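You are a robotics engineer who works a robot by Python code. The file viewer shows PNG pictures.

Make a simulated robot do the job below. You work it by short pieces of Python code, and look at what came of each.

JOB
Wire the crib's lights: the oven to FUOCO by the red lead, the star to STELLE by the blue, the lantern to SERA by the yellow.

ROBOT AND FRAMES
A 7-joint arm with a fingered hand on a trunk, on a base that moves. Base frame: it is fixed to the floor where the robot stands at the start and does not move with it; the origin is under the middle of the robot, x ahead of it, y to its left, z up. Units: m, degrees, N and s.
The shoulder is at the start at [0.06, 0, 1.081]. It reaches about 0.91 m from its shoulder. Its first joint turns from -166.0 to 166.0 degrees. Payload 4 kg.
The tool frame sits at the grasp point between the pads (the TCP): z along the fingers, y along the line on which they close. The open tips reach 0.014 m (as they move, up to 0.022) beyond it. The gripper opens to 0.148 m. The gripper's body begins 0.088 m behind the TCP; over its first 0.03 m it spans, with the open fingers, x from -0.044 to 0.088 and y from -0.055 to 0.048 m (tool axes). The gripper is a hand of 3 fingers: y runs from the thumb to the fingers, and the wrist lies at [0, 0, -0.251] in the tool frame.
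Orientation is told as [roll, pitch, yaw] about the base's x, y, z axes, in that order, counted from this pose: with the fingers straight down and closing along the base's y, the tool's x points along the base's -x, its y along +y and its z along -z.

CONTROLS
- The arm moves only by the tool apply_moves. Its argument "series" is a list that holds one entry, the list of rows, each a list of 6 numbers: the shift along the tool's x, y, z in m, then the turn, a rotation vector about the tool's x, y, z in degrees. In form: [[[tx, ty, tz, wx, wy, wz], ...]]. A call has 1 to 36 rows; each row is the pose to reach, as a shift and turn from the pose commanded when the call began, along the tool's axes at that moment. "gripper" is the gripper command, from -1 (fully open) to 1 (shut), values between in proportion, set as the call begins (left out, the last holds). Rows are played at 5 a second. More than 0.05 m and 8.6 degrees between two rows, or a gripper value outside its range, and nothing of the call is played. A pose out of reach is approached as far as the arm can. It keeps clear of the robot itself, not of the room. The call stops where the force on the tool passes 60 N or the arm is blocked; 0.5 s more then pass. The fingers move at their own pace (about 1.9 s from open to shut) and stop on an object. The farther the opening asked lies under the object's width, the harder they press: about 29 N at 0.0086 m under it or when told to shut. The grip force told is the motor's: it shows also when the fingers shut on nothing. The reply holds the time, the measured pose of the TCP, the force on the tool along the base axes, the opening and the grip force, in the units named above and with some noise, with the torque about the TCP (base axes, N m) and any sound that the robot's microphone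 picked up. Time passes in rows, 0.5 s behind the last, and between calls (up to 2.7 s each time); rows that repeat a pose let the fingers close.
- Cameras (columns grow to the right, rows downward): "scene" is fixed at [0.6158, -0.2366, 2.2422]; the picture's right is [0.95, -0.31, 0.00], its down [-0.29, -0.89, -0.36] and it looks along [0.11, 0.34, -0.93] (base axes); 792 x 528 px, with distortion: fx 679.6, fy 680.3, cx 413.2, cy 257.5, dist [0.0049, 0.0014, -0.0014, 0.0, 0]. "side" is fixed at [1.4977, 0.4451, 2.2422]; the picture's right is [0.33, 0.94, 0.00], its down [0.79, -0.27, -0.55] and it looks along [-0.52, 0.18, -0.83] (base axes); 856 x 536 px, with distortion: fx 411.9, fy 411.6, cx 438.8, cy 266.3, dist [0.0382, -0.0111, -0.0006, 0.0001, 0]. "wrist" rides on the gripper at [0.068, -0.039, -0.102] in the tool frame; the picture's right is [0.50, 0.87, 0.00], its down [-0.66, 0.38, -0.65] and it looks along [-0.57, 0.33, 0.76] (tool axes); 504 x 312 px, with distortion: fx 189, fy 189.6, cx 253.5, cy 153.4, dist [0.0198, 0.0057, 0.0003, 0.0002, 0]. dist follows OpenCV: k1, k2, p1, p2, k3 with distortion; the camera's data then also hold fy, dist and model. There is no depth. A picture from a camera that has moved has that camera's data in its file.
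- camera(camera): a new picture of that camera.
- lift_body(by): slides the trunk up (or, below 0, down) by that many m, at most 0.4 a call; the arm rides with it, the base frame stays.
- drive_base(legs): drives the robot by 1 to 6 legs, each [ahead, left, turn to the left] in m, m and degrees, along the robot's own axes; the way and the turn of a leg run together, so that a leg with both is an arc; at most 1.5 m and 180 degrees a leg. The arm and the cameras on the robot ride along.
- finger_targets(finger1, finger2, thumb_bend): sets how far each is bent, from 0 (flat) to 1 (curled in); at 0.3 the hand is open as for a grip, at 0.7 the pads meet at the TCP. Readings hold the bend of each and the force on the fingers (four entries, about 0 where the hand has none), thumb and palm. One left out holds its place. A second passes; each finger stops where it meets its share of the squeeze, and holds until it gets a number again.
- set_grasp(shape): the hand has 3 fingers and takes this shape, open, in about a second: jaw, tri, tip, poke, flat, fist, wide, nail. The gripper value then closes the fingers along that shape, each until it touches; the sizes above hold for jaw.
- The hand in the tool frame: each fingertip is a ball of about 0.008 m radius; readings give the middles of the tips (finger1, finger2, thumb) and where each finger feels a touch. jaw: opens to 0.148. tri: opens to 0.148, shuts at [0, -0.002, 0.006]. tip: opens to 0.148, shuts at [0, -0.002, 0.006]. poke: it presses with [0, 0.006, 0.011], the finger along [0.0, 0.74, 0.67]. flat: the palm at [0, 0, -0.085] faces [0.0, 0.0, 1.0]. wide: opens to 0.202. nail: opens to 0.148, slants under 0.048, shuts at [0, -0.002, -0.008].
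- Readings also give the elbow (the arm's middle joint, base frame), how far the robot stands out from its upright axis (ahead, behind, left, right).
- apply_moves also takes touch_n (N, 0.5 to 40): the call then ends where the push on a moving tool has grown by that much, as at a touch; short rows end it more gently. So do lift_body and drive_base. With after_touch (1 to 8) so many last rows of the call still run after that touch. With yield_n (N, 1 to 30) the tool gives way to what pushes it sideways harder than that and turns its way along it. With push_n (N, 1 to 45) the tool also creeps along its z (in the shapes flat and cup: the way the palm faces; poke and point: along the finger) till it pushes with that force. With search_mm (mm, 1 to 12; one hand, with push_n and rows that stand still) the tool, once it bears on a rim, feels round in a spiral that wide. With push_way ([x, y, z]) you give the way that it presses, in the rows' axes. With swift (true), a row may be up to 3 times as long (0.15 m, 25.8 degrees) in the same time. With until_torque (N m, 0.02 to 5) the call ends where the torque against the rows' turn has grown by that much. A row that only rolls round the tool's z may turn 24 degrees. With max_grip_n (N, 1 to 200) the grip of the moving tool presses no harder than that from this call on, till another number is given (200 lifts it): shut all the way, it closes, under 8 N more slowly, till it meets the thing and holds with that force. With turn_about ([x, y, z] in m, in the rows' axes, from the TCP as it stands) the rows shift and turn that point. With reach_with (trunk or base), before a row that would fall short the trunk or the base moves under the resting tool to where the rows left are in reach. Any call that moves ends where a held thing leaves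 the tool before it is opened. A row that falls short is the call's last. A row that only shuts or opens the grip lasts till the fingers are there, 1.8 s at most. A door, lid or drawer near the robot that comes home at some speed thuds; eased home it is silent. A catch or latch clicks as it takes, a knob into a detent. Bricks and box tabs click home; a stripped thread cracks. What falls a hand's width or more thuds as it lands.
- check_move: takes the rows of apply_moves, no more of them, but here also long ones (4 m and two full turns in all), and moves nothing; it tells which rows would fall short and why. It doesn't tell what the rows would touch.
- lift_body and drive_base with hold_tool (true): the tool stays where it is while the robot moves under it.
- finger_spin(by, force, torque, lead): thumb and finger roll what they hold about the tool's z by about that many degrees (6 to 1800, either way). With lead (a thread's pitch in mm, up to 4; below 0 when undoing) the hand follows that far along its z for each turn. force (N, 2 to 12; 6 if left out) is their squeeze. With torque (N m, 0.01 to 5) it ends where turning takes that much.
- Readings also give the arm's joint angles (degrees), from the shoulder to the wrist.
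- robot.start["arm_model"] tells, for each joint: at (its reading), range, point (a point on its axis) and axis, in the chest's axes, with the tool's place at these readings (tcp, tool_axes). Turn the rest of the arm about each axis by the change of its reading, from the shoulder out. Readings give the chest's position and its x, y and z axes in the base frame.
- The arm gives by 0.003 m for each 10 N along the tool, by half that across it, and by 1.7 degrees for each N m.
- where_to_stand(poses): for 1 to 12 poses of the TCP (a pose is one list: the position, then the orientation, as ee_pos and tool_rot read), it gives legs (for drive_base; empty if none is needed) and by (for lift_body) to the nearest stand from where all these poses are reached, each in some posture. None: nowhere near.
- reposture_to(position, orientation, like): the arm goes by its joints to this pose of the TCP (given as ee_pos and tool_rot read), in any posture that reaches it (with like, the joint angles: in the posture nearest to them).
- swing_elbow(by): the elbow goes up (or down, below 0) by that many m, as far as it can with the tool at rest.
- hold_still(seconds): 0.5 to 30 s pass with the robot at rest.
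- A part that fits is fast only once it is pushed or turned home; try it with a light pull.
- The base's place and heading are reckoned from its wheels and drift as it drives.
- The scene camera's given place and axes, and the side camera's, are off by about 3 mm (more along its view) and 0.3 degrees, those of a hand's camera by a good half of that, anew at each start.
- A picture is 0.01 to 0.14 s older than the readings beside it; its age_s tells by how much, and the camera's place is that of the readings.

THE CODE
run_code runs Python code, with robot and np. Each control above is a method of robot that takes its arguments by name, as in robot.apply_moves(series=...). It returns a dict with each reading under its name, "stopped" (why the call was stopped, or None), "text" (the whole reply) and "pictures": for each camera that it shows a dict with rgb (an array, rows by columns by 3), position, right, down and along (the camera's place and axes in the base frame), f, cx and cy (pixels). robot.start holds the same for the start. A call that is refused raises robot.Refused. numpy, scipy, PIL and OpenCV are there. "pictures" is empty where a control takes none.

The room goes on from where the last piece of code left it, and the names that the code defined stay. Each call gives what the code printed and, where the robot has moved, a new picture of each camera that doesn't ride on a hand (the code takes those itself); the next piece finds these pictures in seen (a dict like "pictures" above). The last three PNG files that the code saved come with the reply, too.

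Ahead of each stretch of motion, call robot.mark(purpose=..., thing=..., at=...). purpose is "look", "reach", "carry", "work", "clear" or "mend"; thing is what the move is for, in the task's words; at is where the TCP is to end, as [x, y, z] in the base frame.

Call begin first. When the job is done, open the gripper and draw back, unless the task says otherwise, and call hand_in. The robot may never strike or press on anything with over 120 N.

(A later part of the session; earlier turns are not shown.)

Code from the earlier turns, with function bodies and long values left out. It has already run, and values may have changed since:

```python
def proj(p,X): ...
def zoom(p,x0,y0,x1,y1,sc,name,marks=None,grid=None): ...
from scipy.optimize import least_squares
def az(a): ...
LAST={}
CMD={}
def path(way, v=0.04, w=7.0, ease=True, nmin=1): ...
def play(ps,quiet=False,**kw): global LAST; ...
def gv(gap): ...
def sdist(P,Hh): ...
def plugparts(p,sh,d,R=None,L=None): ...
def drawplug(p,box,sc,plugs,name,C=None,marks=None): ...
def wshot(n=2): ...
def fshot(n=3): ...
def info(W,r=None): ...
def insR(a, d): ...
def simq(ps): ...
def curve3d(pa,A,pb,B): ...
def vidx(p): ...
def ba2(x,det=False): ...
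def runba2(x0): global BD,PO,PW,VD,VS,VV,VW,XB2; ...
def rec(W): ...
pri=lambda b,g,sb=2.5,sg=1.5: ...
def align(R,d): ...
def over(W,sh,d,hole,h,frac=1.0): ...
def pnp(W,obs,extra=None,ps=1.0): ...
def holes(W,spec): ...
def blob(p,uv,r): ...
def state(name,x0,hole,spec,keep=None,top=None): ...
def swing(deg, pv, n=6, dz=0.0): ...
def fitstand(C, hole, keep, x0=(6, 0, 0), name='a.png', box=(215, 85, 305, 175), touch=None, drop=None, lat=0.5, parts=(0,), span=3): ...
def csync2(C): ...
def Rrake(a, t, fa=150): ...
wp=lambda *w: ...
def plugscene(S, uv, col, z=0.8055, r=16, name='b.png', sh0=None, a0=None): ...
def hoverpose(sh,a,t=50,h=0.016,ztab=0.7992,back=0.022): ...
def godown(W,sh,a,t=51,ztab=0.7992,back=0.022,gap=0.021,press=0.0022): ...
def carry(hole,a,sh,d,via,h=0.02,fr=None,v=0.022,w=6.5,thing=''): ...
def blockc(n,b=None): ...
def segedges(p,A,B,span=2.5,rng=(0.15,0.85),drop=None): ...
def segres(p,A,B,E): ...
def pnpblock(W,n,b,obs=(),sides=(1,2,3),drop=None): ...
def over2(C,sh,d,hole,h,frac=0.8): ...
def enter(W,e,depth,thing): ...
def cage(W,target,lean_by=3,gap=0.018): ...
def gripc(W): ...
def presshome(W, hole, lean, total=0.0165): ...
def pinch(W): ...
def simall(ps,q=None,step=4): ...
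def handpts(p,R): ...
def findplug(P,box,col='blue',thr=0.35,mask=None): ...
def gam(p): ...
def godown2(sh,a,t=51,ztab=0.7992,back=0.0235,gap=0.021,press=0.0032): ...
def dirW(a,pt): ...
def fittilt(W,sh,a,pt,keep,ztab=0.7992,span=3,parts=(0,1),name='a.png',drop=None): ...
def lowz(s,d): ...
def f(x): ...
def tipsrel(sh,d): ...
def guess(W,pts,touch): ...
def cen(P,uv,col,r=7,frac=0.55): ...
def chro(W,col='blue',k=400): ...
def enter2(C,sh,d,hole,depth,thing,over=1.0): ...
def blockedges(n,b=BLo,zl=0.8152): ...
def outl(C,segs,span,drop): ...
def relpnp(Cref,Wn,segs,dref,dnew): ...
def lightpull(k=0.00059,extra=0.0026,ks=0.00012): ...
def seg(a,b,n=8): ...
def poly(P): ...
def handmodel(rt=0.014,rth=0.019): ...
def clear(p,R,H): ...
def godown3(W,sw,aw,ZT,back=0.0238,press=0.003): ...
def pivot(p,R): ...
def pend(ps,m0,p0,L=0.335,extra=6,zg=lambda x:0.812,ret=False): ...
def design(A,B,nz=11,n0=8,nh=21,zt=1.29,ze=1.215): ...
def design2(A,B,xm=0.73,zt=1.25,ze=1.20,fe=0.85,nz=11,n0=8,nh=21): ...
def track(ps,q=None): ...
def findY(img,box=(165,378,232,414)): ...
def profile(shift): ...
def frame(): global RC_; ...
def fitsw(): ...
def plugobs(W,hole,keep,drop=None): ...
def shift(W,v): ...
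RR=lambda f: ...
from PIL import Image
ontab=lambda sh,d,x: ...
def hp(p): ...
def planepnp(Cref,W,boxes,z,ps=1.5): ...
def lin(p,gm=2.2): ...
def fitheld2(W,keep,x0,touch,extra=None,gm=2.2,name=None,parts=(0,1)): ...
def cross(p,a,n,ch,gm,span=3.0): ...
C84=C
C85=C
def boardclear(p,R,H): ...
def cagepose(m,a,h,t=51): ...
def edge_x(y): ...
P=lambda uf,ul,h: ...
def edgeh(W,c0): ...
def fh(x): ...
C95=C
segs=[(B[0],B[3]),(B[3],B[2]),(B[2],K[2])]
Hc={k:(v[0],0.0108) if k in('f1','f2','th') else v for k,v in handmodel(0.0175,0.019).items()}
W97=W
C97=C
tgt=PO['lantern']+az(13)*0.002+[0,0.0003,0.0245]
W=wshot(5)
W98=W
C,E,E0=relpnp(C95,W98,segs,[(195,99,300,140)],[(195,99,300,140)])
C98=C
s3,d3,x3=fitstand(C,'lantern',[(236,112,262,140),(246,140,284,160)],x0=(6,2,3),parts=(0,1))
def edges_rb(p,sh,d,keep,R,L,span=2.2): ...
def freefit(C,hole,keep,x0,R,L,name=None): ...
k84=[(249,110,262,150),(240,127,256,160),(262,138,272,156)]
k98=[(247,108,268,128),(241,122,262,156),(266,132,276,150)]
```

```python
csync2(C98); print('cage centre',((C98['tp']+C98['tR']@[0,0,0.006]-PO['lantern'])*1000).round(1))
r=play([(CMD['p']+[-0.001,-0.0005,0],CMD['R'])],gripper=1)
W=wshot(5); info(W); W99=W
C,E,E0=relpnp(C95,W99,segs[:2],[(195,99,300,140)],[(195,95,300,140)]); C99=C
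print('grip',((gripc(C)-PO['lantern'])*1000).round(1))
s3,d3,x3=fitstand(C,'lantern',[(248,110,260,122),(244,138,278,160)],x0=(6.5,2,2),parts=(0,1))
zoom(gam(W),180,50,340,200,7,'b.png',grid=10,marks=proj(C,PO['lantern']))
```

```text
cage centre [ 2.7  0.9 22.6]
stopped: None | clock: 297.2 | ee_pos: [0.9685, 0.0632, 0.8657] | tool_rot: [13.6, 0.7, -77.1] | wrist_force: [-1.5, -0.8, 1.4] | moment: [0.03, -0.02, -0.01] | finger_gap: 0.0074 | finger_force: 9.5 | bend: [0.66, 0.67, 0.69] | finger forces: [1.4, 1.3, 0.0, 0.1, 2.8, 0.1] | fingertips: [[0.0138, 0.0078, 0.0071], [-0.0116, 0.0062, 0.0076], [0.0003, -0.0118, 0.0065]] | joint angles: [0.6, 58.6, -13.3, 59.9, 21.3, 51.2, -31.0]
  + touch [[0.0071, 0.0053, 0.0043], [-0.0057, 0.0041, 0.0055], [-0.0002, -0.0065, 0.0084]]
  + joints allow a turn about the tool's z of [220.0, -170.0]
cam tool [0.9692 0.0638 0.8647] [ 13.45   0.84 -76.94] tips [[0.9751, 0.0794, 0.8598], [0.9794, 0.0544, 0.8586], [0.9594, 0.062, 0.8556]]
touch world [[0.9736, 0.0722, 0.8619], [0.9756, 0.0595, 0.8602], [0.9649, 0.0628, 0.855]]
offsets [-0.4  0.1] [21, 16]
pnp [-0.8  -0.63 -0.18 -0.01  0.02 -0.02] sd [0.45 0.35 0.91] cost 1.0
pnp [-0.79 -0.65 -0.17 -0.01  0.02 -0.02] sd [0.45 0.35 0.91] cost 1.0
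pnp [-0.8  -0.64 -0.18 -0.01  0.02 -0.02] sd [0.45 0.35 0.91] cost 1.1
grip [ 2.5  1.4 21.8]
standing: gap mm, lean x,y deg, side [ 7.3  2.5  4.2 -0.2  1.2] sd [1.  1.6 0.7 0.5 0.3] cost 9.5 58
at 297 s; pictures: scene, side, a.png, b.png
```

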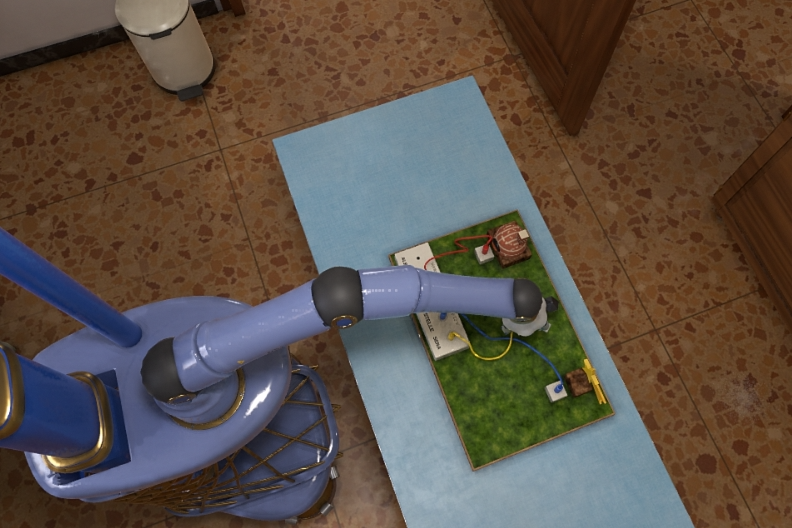

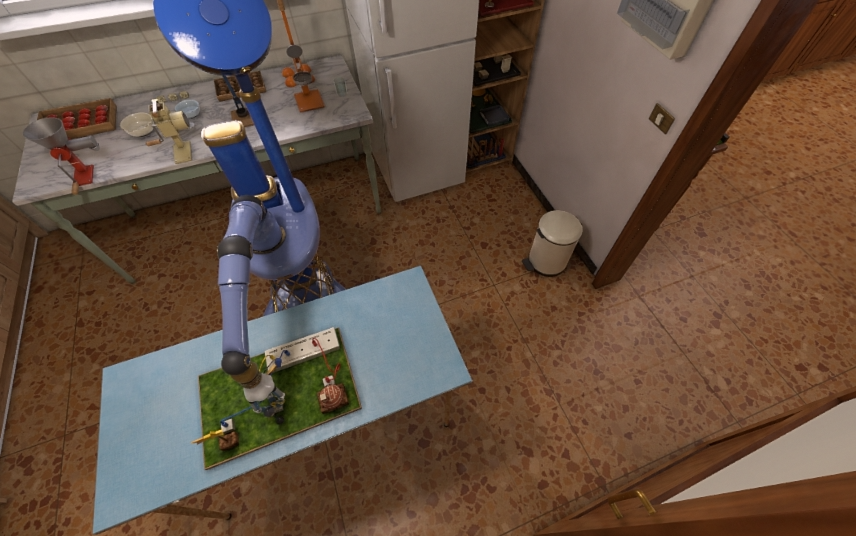

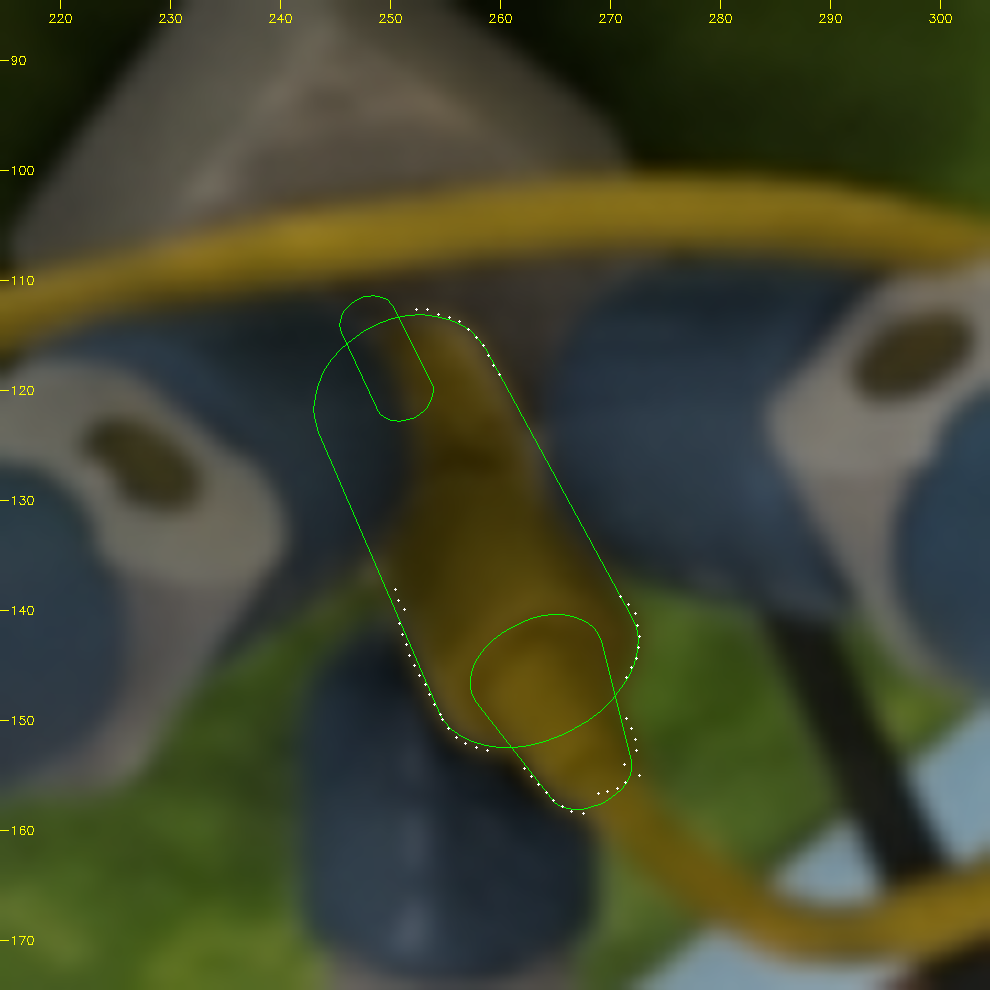

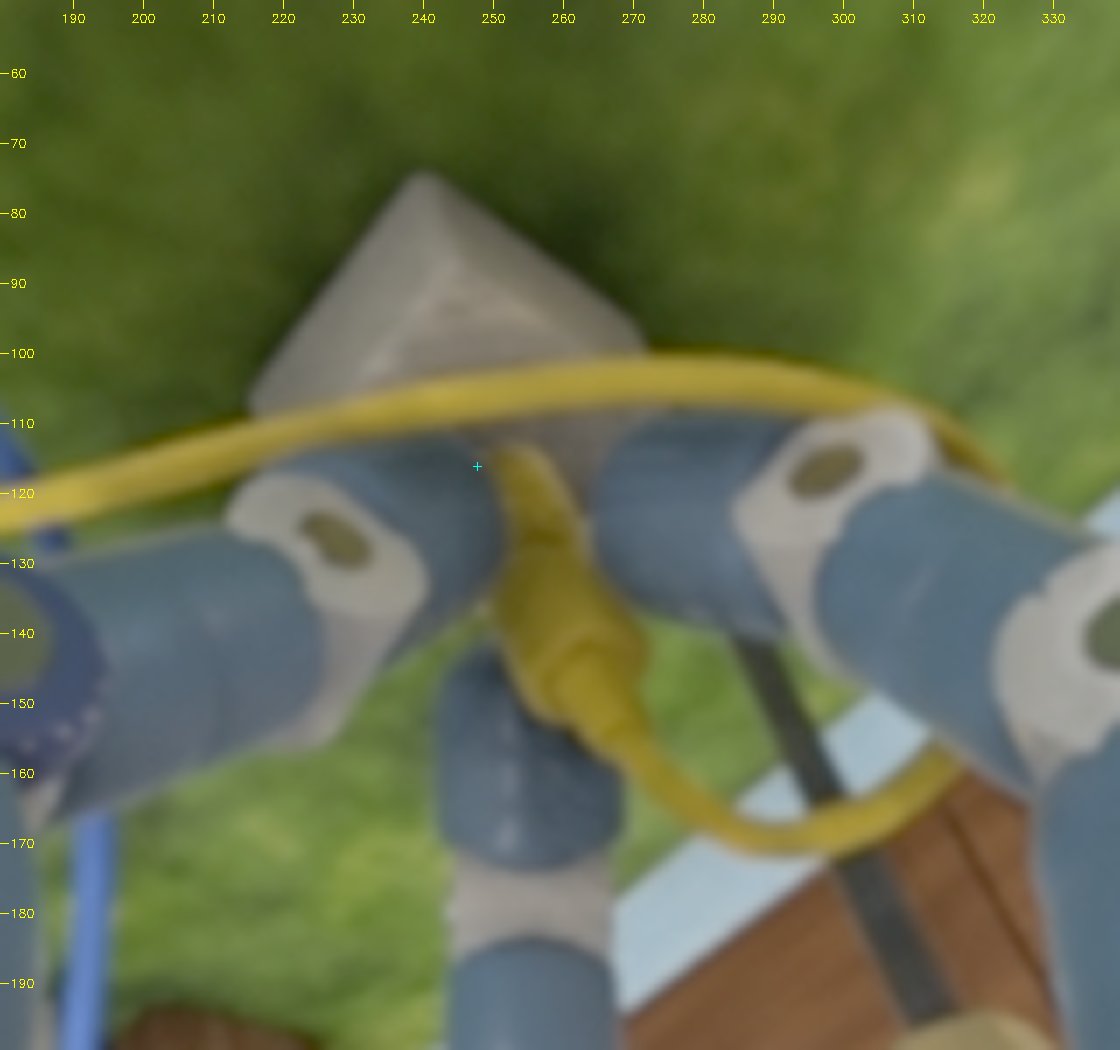

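```python
r=play([(CMD['p'],CMD['R'])],gripper=1)
W=wshot(5); info(W); W100=W
C,E,E0=relpnp(C95,W100,segs[:2],[(195,99,300,140)],[(195,95,300,140)]); C100=C
print('grip',((gripc(C)-PO['lantern'])*1000).round(1))
s3,d3,x3=fitstand(C,'lantern',[(248,110,259,120),(244,138,278,160)],x0=(6.5,2,2),parts=(0,1))
x=freefit(C,'lantern',[(250,108,259,118),(244,140,262,158),(266,140,276,152)],(6.5,2,2,0,0),0.00615,0.0273)
freefit(C85,'SERA',[(250,110,259,119),(244,140,259,158),(264,140,276,152)],(5.5,2,-2,0,0),0.00615,0.0273)
```

```text
stopped: None | clock: 297.7 | ee_pos: [0.9685, 0.0629, 0.8648] | tool_rot: [13.5, 0.7, -77.1] | wrist_force: [-1.9, -0.1, -1.2] | moment: [0.03, 0.06, 0.02] | finger_gap: 0.0085 | finger_force: 20.6 | bend: [0.68, 0.69, 0.68] | finger forces: [19.3, 17.1, 0.0, 0.0, 19.4, 0.0] | fingertips: [[0.0108, 0.0054, 0.006], [-0.0096, 0.0058, 0.0053], [0.0002, -0.0094, 0.0048]] | joint angles: [0.6, 58.7, -13.3, 59.9, 21.2, 51.3, -30.9]
  + mean force [-1.12, -0.13, 0.21]
  + touch [[0.0066, 0.0048, 0.0048], [-0.0047, 0.003, 0.0051], [0.0005, -0.0059, 0.0071]]
  + joints allow a turn about the tool's z of [220.0, -170.0]
cam tool [0.9672 0.0637 0.8636] [ 13.49   0.64 -77.06] tips [[0.9713, 0.0757, 0.8591], [0.976, 0.0559, 0.8597], [0.9593, 0.0621, 0.8567]]
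touch world [[0.9714, 0.0714, 0.8601], [0.9723, 0.0601, 0.8593], [0.9631, 0.0633, 0.8553]]
offsets [-0.4  0.1] [21, 16]
pnp [ 0.58 -0.61  0.39 -0.02 -0.02 -0.01] sd [0.45 0.35 0.91] cost 0.7
pnp [ 0.58 -0.61  0.39 -0.02 -0.02 -0.01] sd [0.45 0.35 0.91] cost 0.6
pnp [ 0.58 -0.62  0.39 -0.02 -0.02 -0.01] sd [0.45 0.35 0.91] cost 0.7
grip [ 1.6  1.5 21.6]
standing: gap mm, lean x,y deg, side [ 6.3  4.2  2.5 -0.4  1. ] sd [1.1 2.  0.9 0.6 0.4] cost 11.7 55
lantern R 0.00615 L 0.0273 [6.4 1.9 3.3 0.3 0.7] sd [0.7 1.1 0.6 0.4 0.2] cost 0.8 35
SERA R 0.00615 L 0.0273 [ 2.6  6.5 -6.2  1.5 -1. ] sd [0.8 1.4 1.4 0.5 0.4] cost 2.1 36
at 298 s; pictures: scene, side, a.png
```

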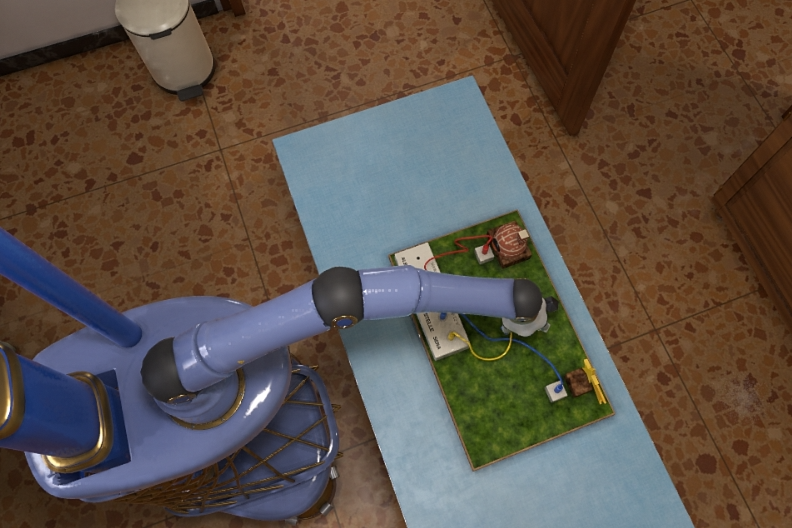

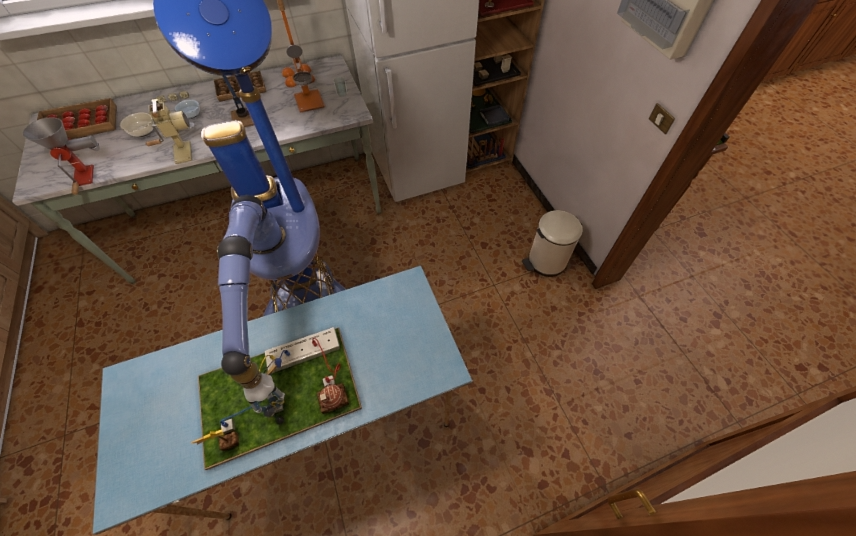

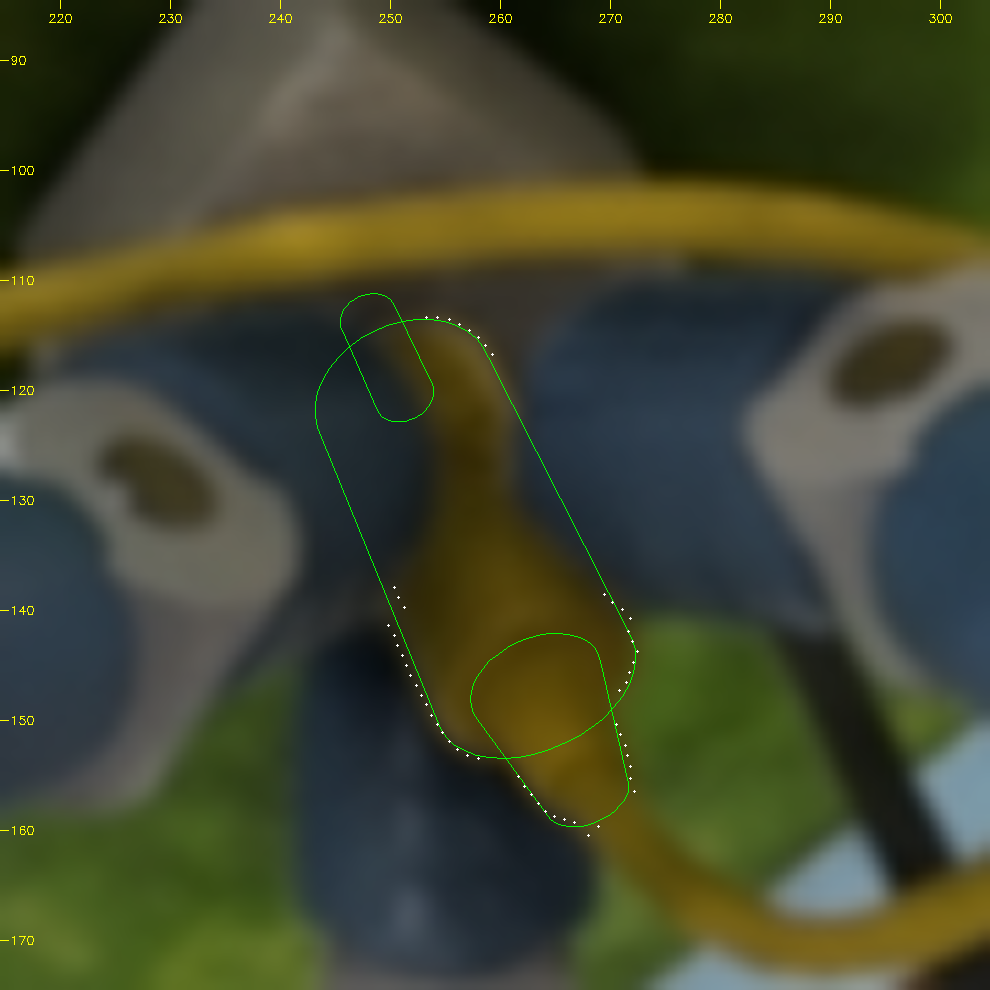

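```python
robot.mark(purpose='work',thing='press the yellow plug home in the lantern socket',at=[float(v) for v in C100['tp']-[0,0,0.008]])
r=presshome(C100,'lantern',(3.0,3.0),total=0.0178); print([l for l in r['text'].split('\n') if 'heard' in l])
W=wshot(5); info(W); W101=W
C,E,E0=relpnp(C95,W101,segs[:2],[(195,99,300,140)],[(195,95,300,140)]); C101=C
print('grip',((gripc(C)-PO['lantern'])*1000).round(1))
s3,d3,x3=fitstand(C,'lantern',[(248,110,259,122),(244,138,278,162)],x0=(1.5,0,0),parts=(0,1))
zoom(gam(W),180,50,340,200,7,'b.png',grid=10,marks=proj(C,PO['lantern']))
```

```text
stopped: None | clock: 300.1 | ee_pos: [0.9651, 0.0617, 0.8579] | tool_rot: [17.7, 2.8, -77.0] | wrist_force: [-5.6, -1.7, 19.8] | moment: [0.08, 0.0, 0.01] | finger_gap: 0.0089 | finger_force: 29.3 | bend: [0.68, 0.69, 0.68] | finger forces: [30.1, 29.5, 0.0, 0.1, 33.4, 0.1] | fingertips: [[0.0106, 0.0071, 0.005], [-0.0086, 0.0059, 0.0051], [0.0006, -0.0085, 0.0035]] | joint angles: [3.6, 56.9, -9.6, 65.7, 24.4, 44.6, -35.8]
  + mean force [-5.72, -0.68, 19.45]
  + touch [[0.0071, 0.0051, 0.0045], [-0.0055, 0.0032, 0.0044], [-0.0005, -0.0059, 0.006]]
  + joints allow a turn about the tool's z of [220.0, -170.0]
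  + heard snap
['heard: snap']
cam tool [0.9648 0.0612 0.8566] [ 17.78   2.95 -76.95] tips [[0.9705, 0.0735, 0.8545], [0.9737, 0.0546, 0.8531], [0.9578, 0.0605, 0.8507]]
touch world [[0.9693, 0.0696, 0.8542], [0.9703, 0.057, 0.8531], [0.9612, 0.0602, 0.8491]]
offsets [-0.4  0.1] [21, 16]
pnp [ 0.08 -0.23  0.09 -0.01 -0.   -0.01] sd [0.51 0.32 0.89] cost 0.6
pnp [ 0.08 -0.23  0.09 -0.01 -0.   -0.01] sd [0.51 0.32 0.89] cost 0.5
pnp [ 0.07 -0.24  0.09 -0.01 -0.   -0.01] sd [0.51 0.32 0.89] cost 0.6
grip [-0.9 -0.5 15.2]
standing: gap mm, lean x,y deg, side [ 1.2 -1.3  0.3 -0.6  0.3] sd [0.9 1.6 0.8 0.6 0.4] cost 6.7 53
at 300 s; pictures: scene, side, a.png, b.png
```

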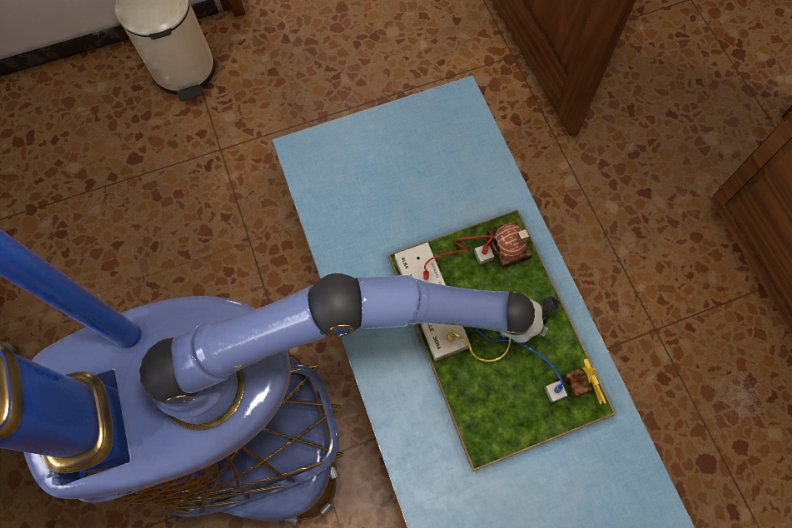

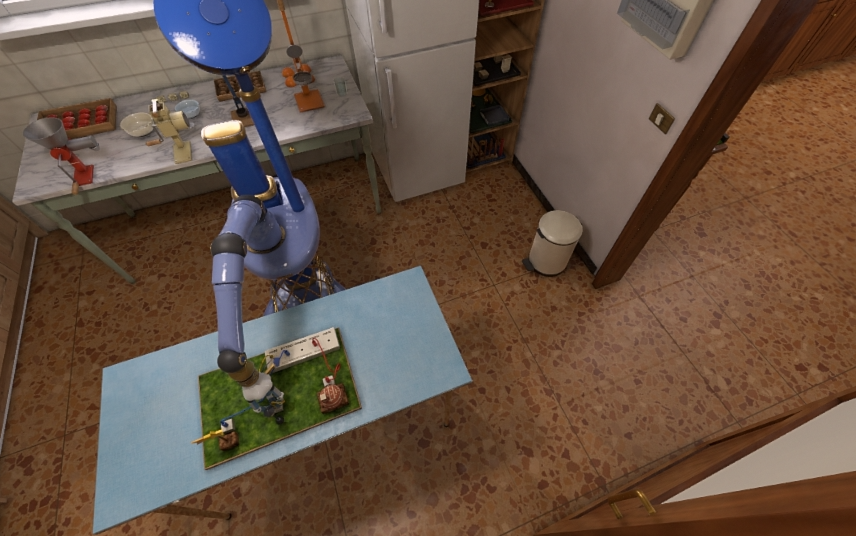

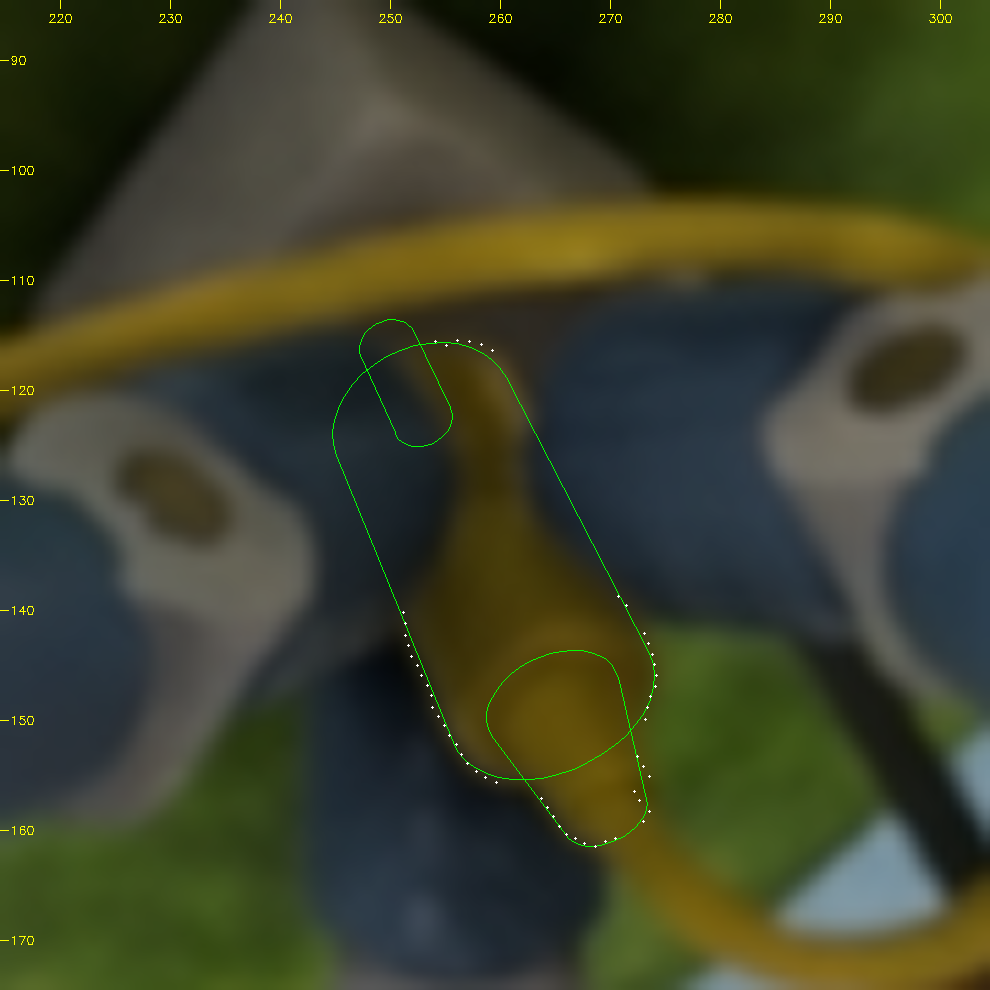

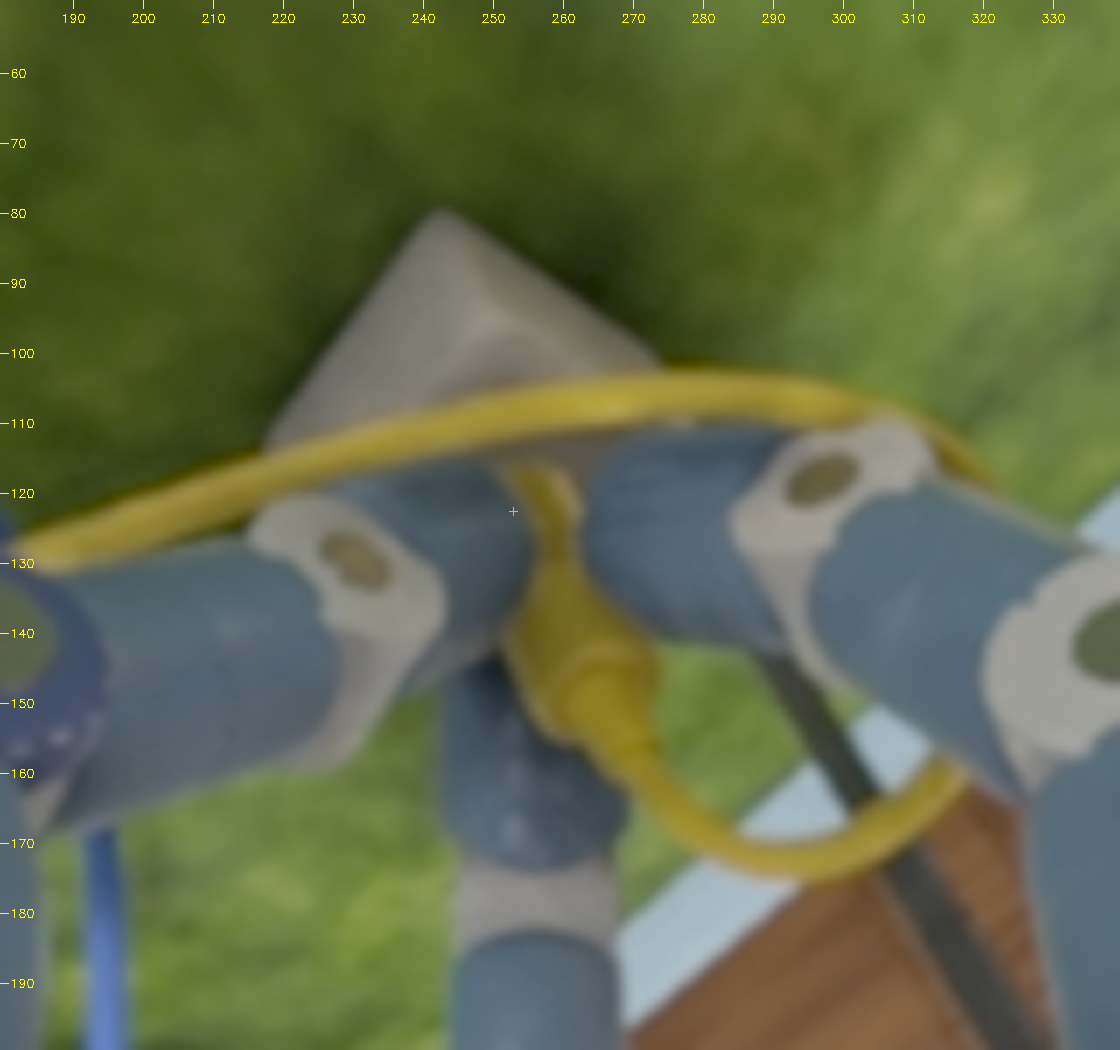

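```python
robot.mark(purpose='work',thing='light pull on the yellow plug in the lantern socket',at=[float(v) for v in C101['tp']+[0,0,0.004]])
r=lightpull(k=0.00066,extra=0.0033)
W=wshot(5); info(W); W102=W
C,E,E0=relpnp(C95,W102,segs[:2],[(195,99,300,140)],[(195,95,300,140)]); C102=C
print('grip',((gripc(C)-PO['lantern'])*1000).round(1))
s3,d3,x3=fitstand(C,'lantern',[(248,110,259,122),(244,138,278,162)],x0=(1.5,0,0),parts=(0,1))
S,D=fshot(3); S102,D102=S,D
zoom(gam(D),240,335,310,430,10,'b.png',grid=10)
zoom(gam(S),430,280,580,400,7,'c.png',grid=10)
```

```text
stopped: None | clock: 301.4 | ee_pos: [0.9653, 0.061, 0.8604] | tool_rot: [17.0, 3.0, -76.9] | wrist_force: [-2.0, 0.5, -2.9] | moment: [0.0, 0.07, 0.05] | finger_gap: 0.0082 | finger_force: 29.0 | bend: [0.68, 0.69, 0.68] | finger forces: [26.7, 24.6, 0.0, 0.1, 28.0, 0.1] | fingertips: [[0.0106, 0.0058, 0.0051], [-0.0101, 0.0044, 0.0053], [0.0001, -0.0098, 0.0045]] | joint angles: [3.4, 56.4, -9.9, 65.4, 23.9, 45.8, -35.2]
  + mean force [-1.34, -0.06, -3.31]
  + touch [[0.0066, 0.0046, 0.0048], [-0.0051, 0.003, 0.0048], [0.0003, -0.0064, 0.0061]]
  + joints allow a turn about the tool's z of [220.0, -170.0]
cam tool [0.9663 0.0611 0.8597] [ 16.97   3.   -76.87] tips [[0.9707, 0.0732, 0.8571], [0.9741, 0.0528, 0.8554], [0.9583, 0.0598, 0.8525]]
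touch world [[0.9704, 0.069, 0.8568], [0.9716, 0.0573, 0.8557], [0.9619, 0.0608, 0.852]]
offsets [-0.4  0.1] [21, 16]
pnp [-0.36 -0.03 -0.17 -0.    0.01 -0.  ] sd [0.49 0.32 0.9 ] cost 0.5
pnp [-0.36 -0.03 -0.17 -0.    0.01 -0.  ] sd [0.49 0.32 0.9 ] cost 0.5
pnp [-0.36 -0.03 -0.17 -0.    0.01 -0.  ] sd [0.49 0.32 0.9 ] cost 0.6
grip [-0.4 -0.4 17.6]
standing: gap mm, lean x,y deg, side [ 1.7  1.8 -0.7 -0.9  0.3] sd [1.  1.6 0.8 0.8 0.4] cost 7.7 57
at 301 s; pictures: scene, side, a.png, b.png, c.png
```

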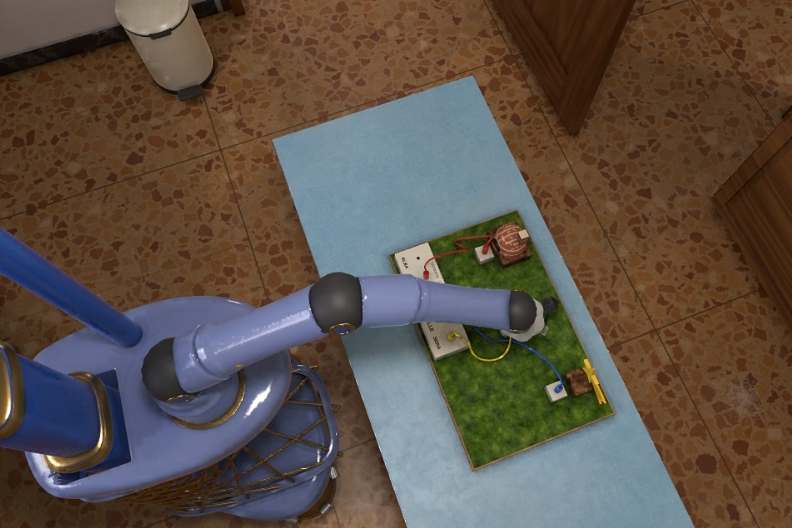

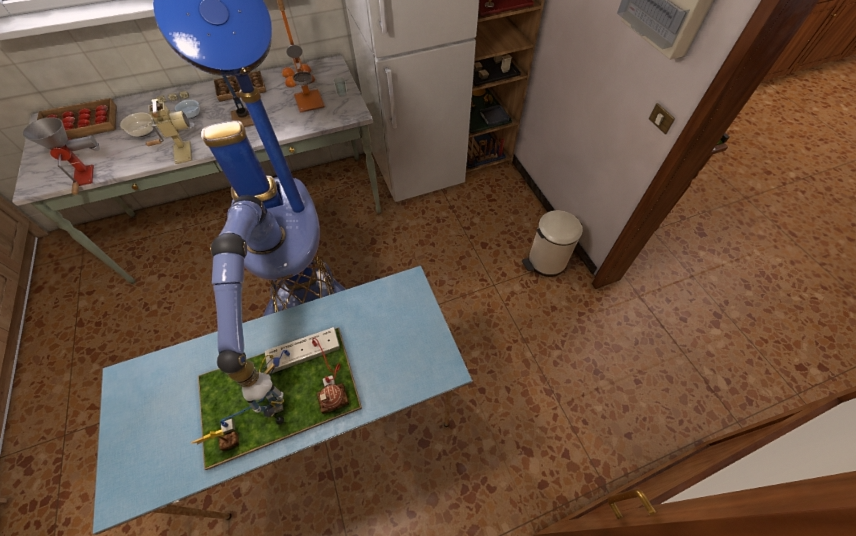

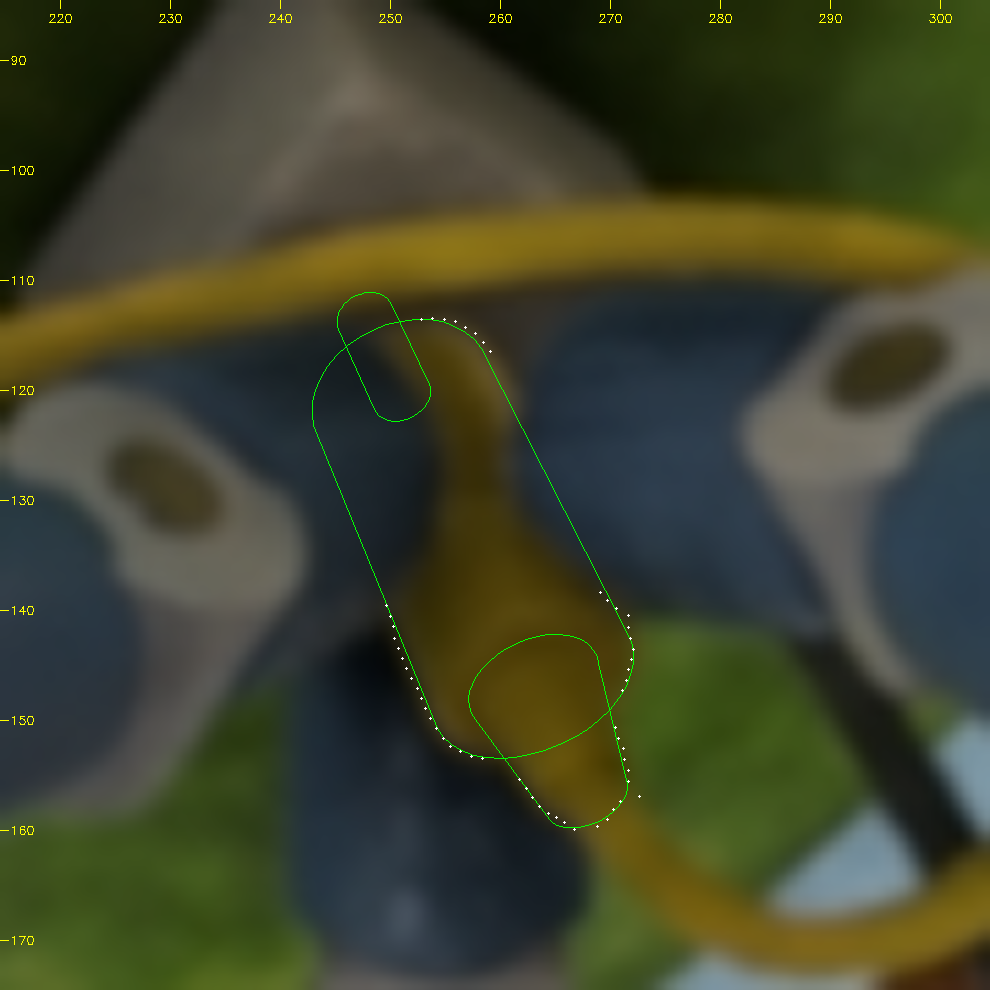

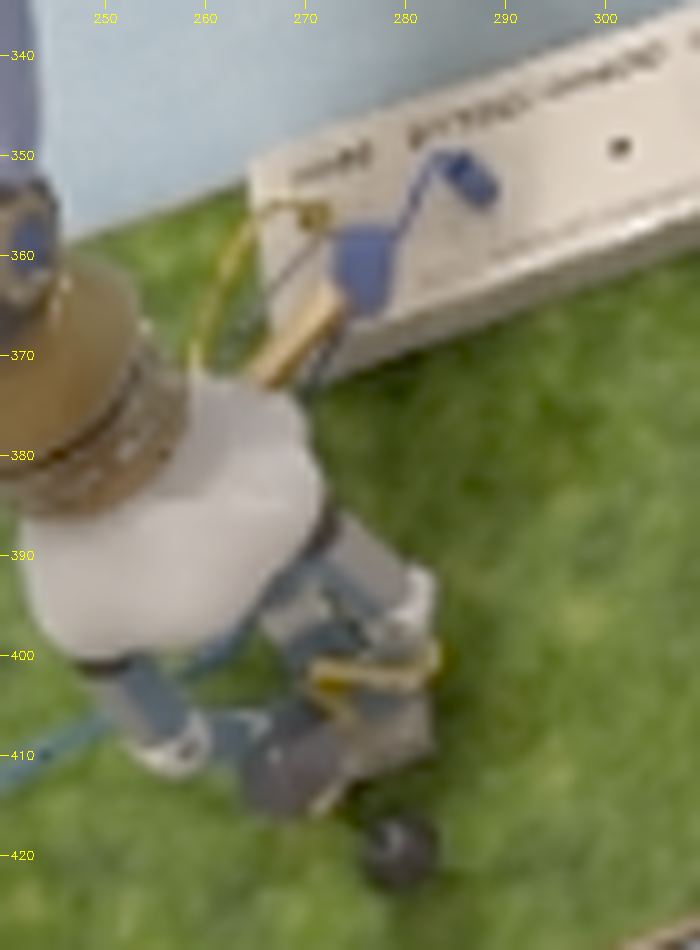

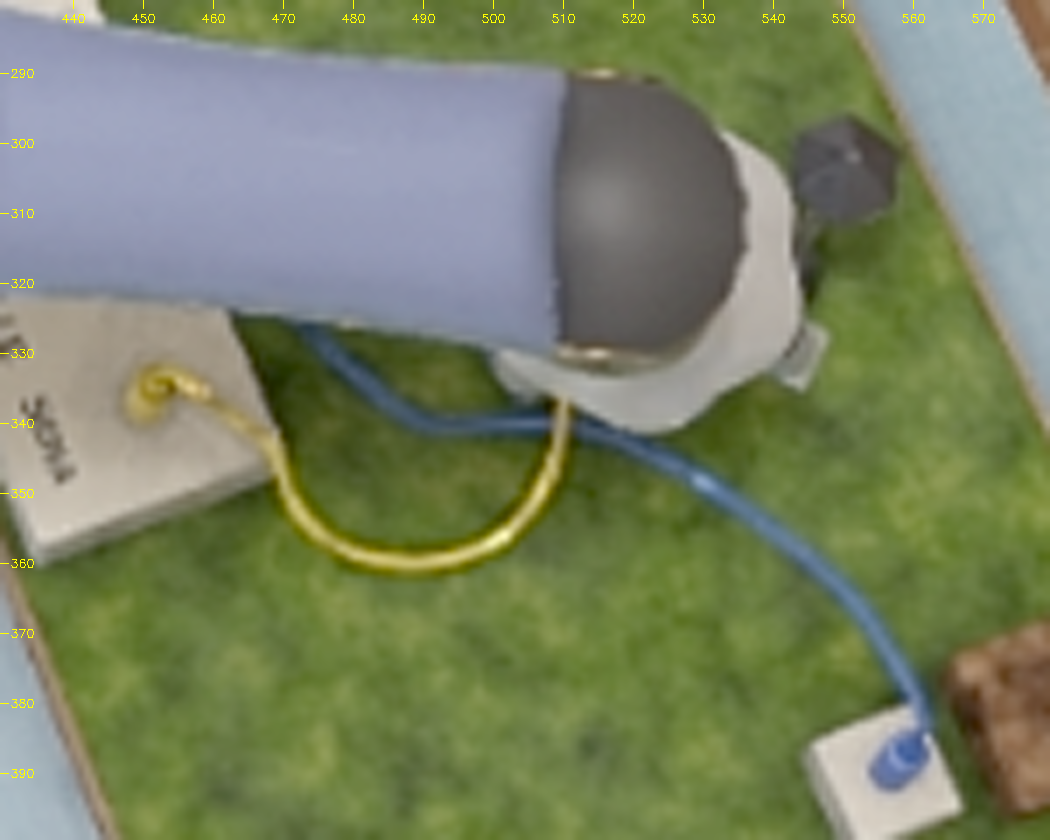

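```python
pS=CMD['p'].copy(); RS=CMD['R'].copy(); p1=pS+[-0.0002,0,-0.004]
p2=p1-RS[:,2]*0.04; p3=p1+[-0.045,-0.004,0.115]
robot.mark(purpose='clear',thing='yellow plug in the lantern socket',at=[float(v) for v in p3])
r=play([(pS+(p1-pS)*0.7,RS),(p1,RS),(p1,RS)],gripper=gv(0.025))
assert r['stopped'] is None and max(r['finger forces'])<1.0
ps=path([(p2,RS),(p3,RS)],v=0.016,w=7)
print([(clear(p,R,Hc)['head']) for p,R in ps])
r=play(ps)
W=wshot(5); W103=W; S,D=fshot(3)
Image.fromarray(gam(W)['rgb']).resize((1512,936),Image.LANCZOS).save('w.png')
zoom(gam(D),215,330,345,450,8,'b.png',grid=10)
```

```text
stopped: None | clock: 302.6 | ee_pos: [0.9654, 0.0607, 0.8599] | tool_rot: [17.3, 2.9, -76.9] | wrist_force: [-0.2, -0.5, 0.2] | moment: [-0.01, 0.02, -0.03] | finger_gap: 0.0257 | finger_force: 5.9 | bend: [0.65, 0.65, 0.63] | finger forces: [0.1, 0.0, 0.0, 0.1, 0.1, 0.0] | fingertips: [[0.0164, 0.0084, 0.0046], [-0.015, 0.0087, 0.0052], [0.0005, -0.0193, 0.0052]] | joint angles: [3.5, 56.5, -9.7, 65.6, 24.0, 45.2, -35.4]
  + joints allow a turn about the tool's z of [220.0, -170.0]
['f2 21', 'f2 20', 'f2 20', 'f2 24', 'f2 30', 'f2 39', 'f2 50', 'f2 59', 'f2 63']
stopped: None | clock: 305.1 | ee_pos: [0.9199, 0.0589, 0.9737] | tool_rot: [17.2, 2.9, -76.9] | wrist_force: [0.7, -0.7, 0.2] | moment: [0.0, 0.0, 0.01] | finger_gap: 0.0249 | finger_force: 0.1 | bend: [0.63, 0.63, 0.63] | finger forces: [0.1, 0.0, 0.1, 0.1, 0.1, 0.0] | fingertips: [[0.0182, 0.0113, 0.0058], [-0.018, 0.0105, 0.0058], [0.0007, -0.0197, 0.006]] | joint angles: [2.7, 39.6, -11.1, 76.1, 21.1, 51.6, -34.1]
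  + joints allow a turn about the tool's z of [230.0, -180.0]
at 305 s; pictures: scene, side, w.png, b.png
```

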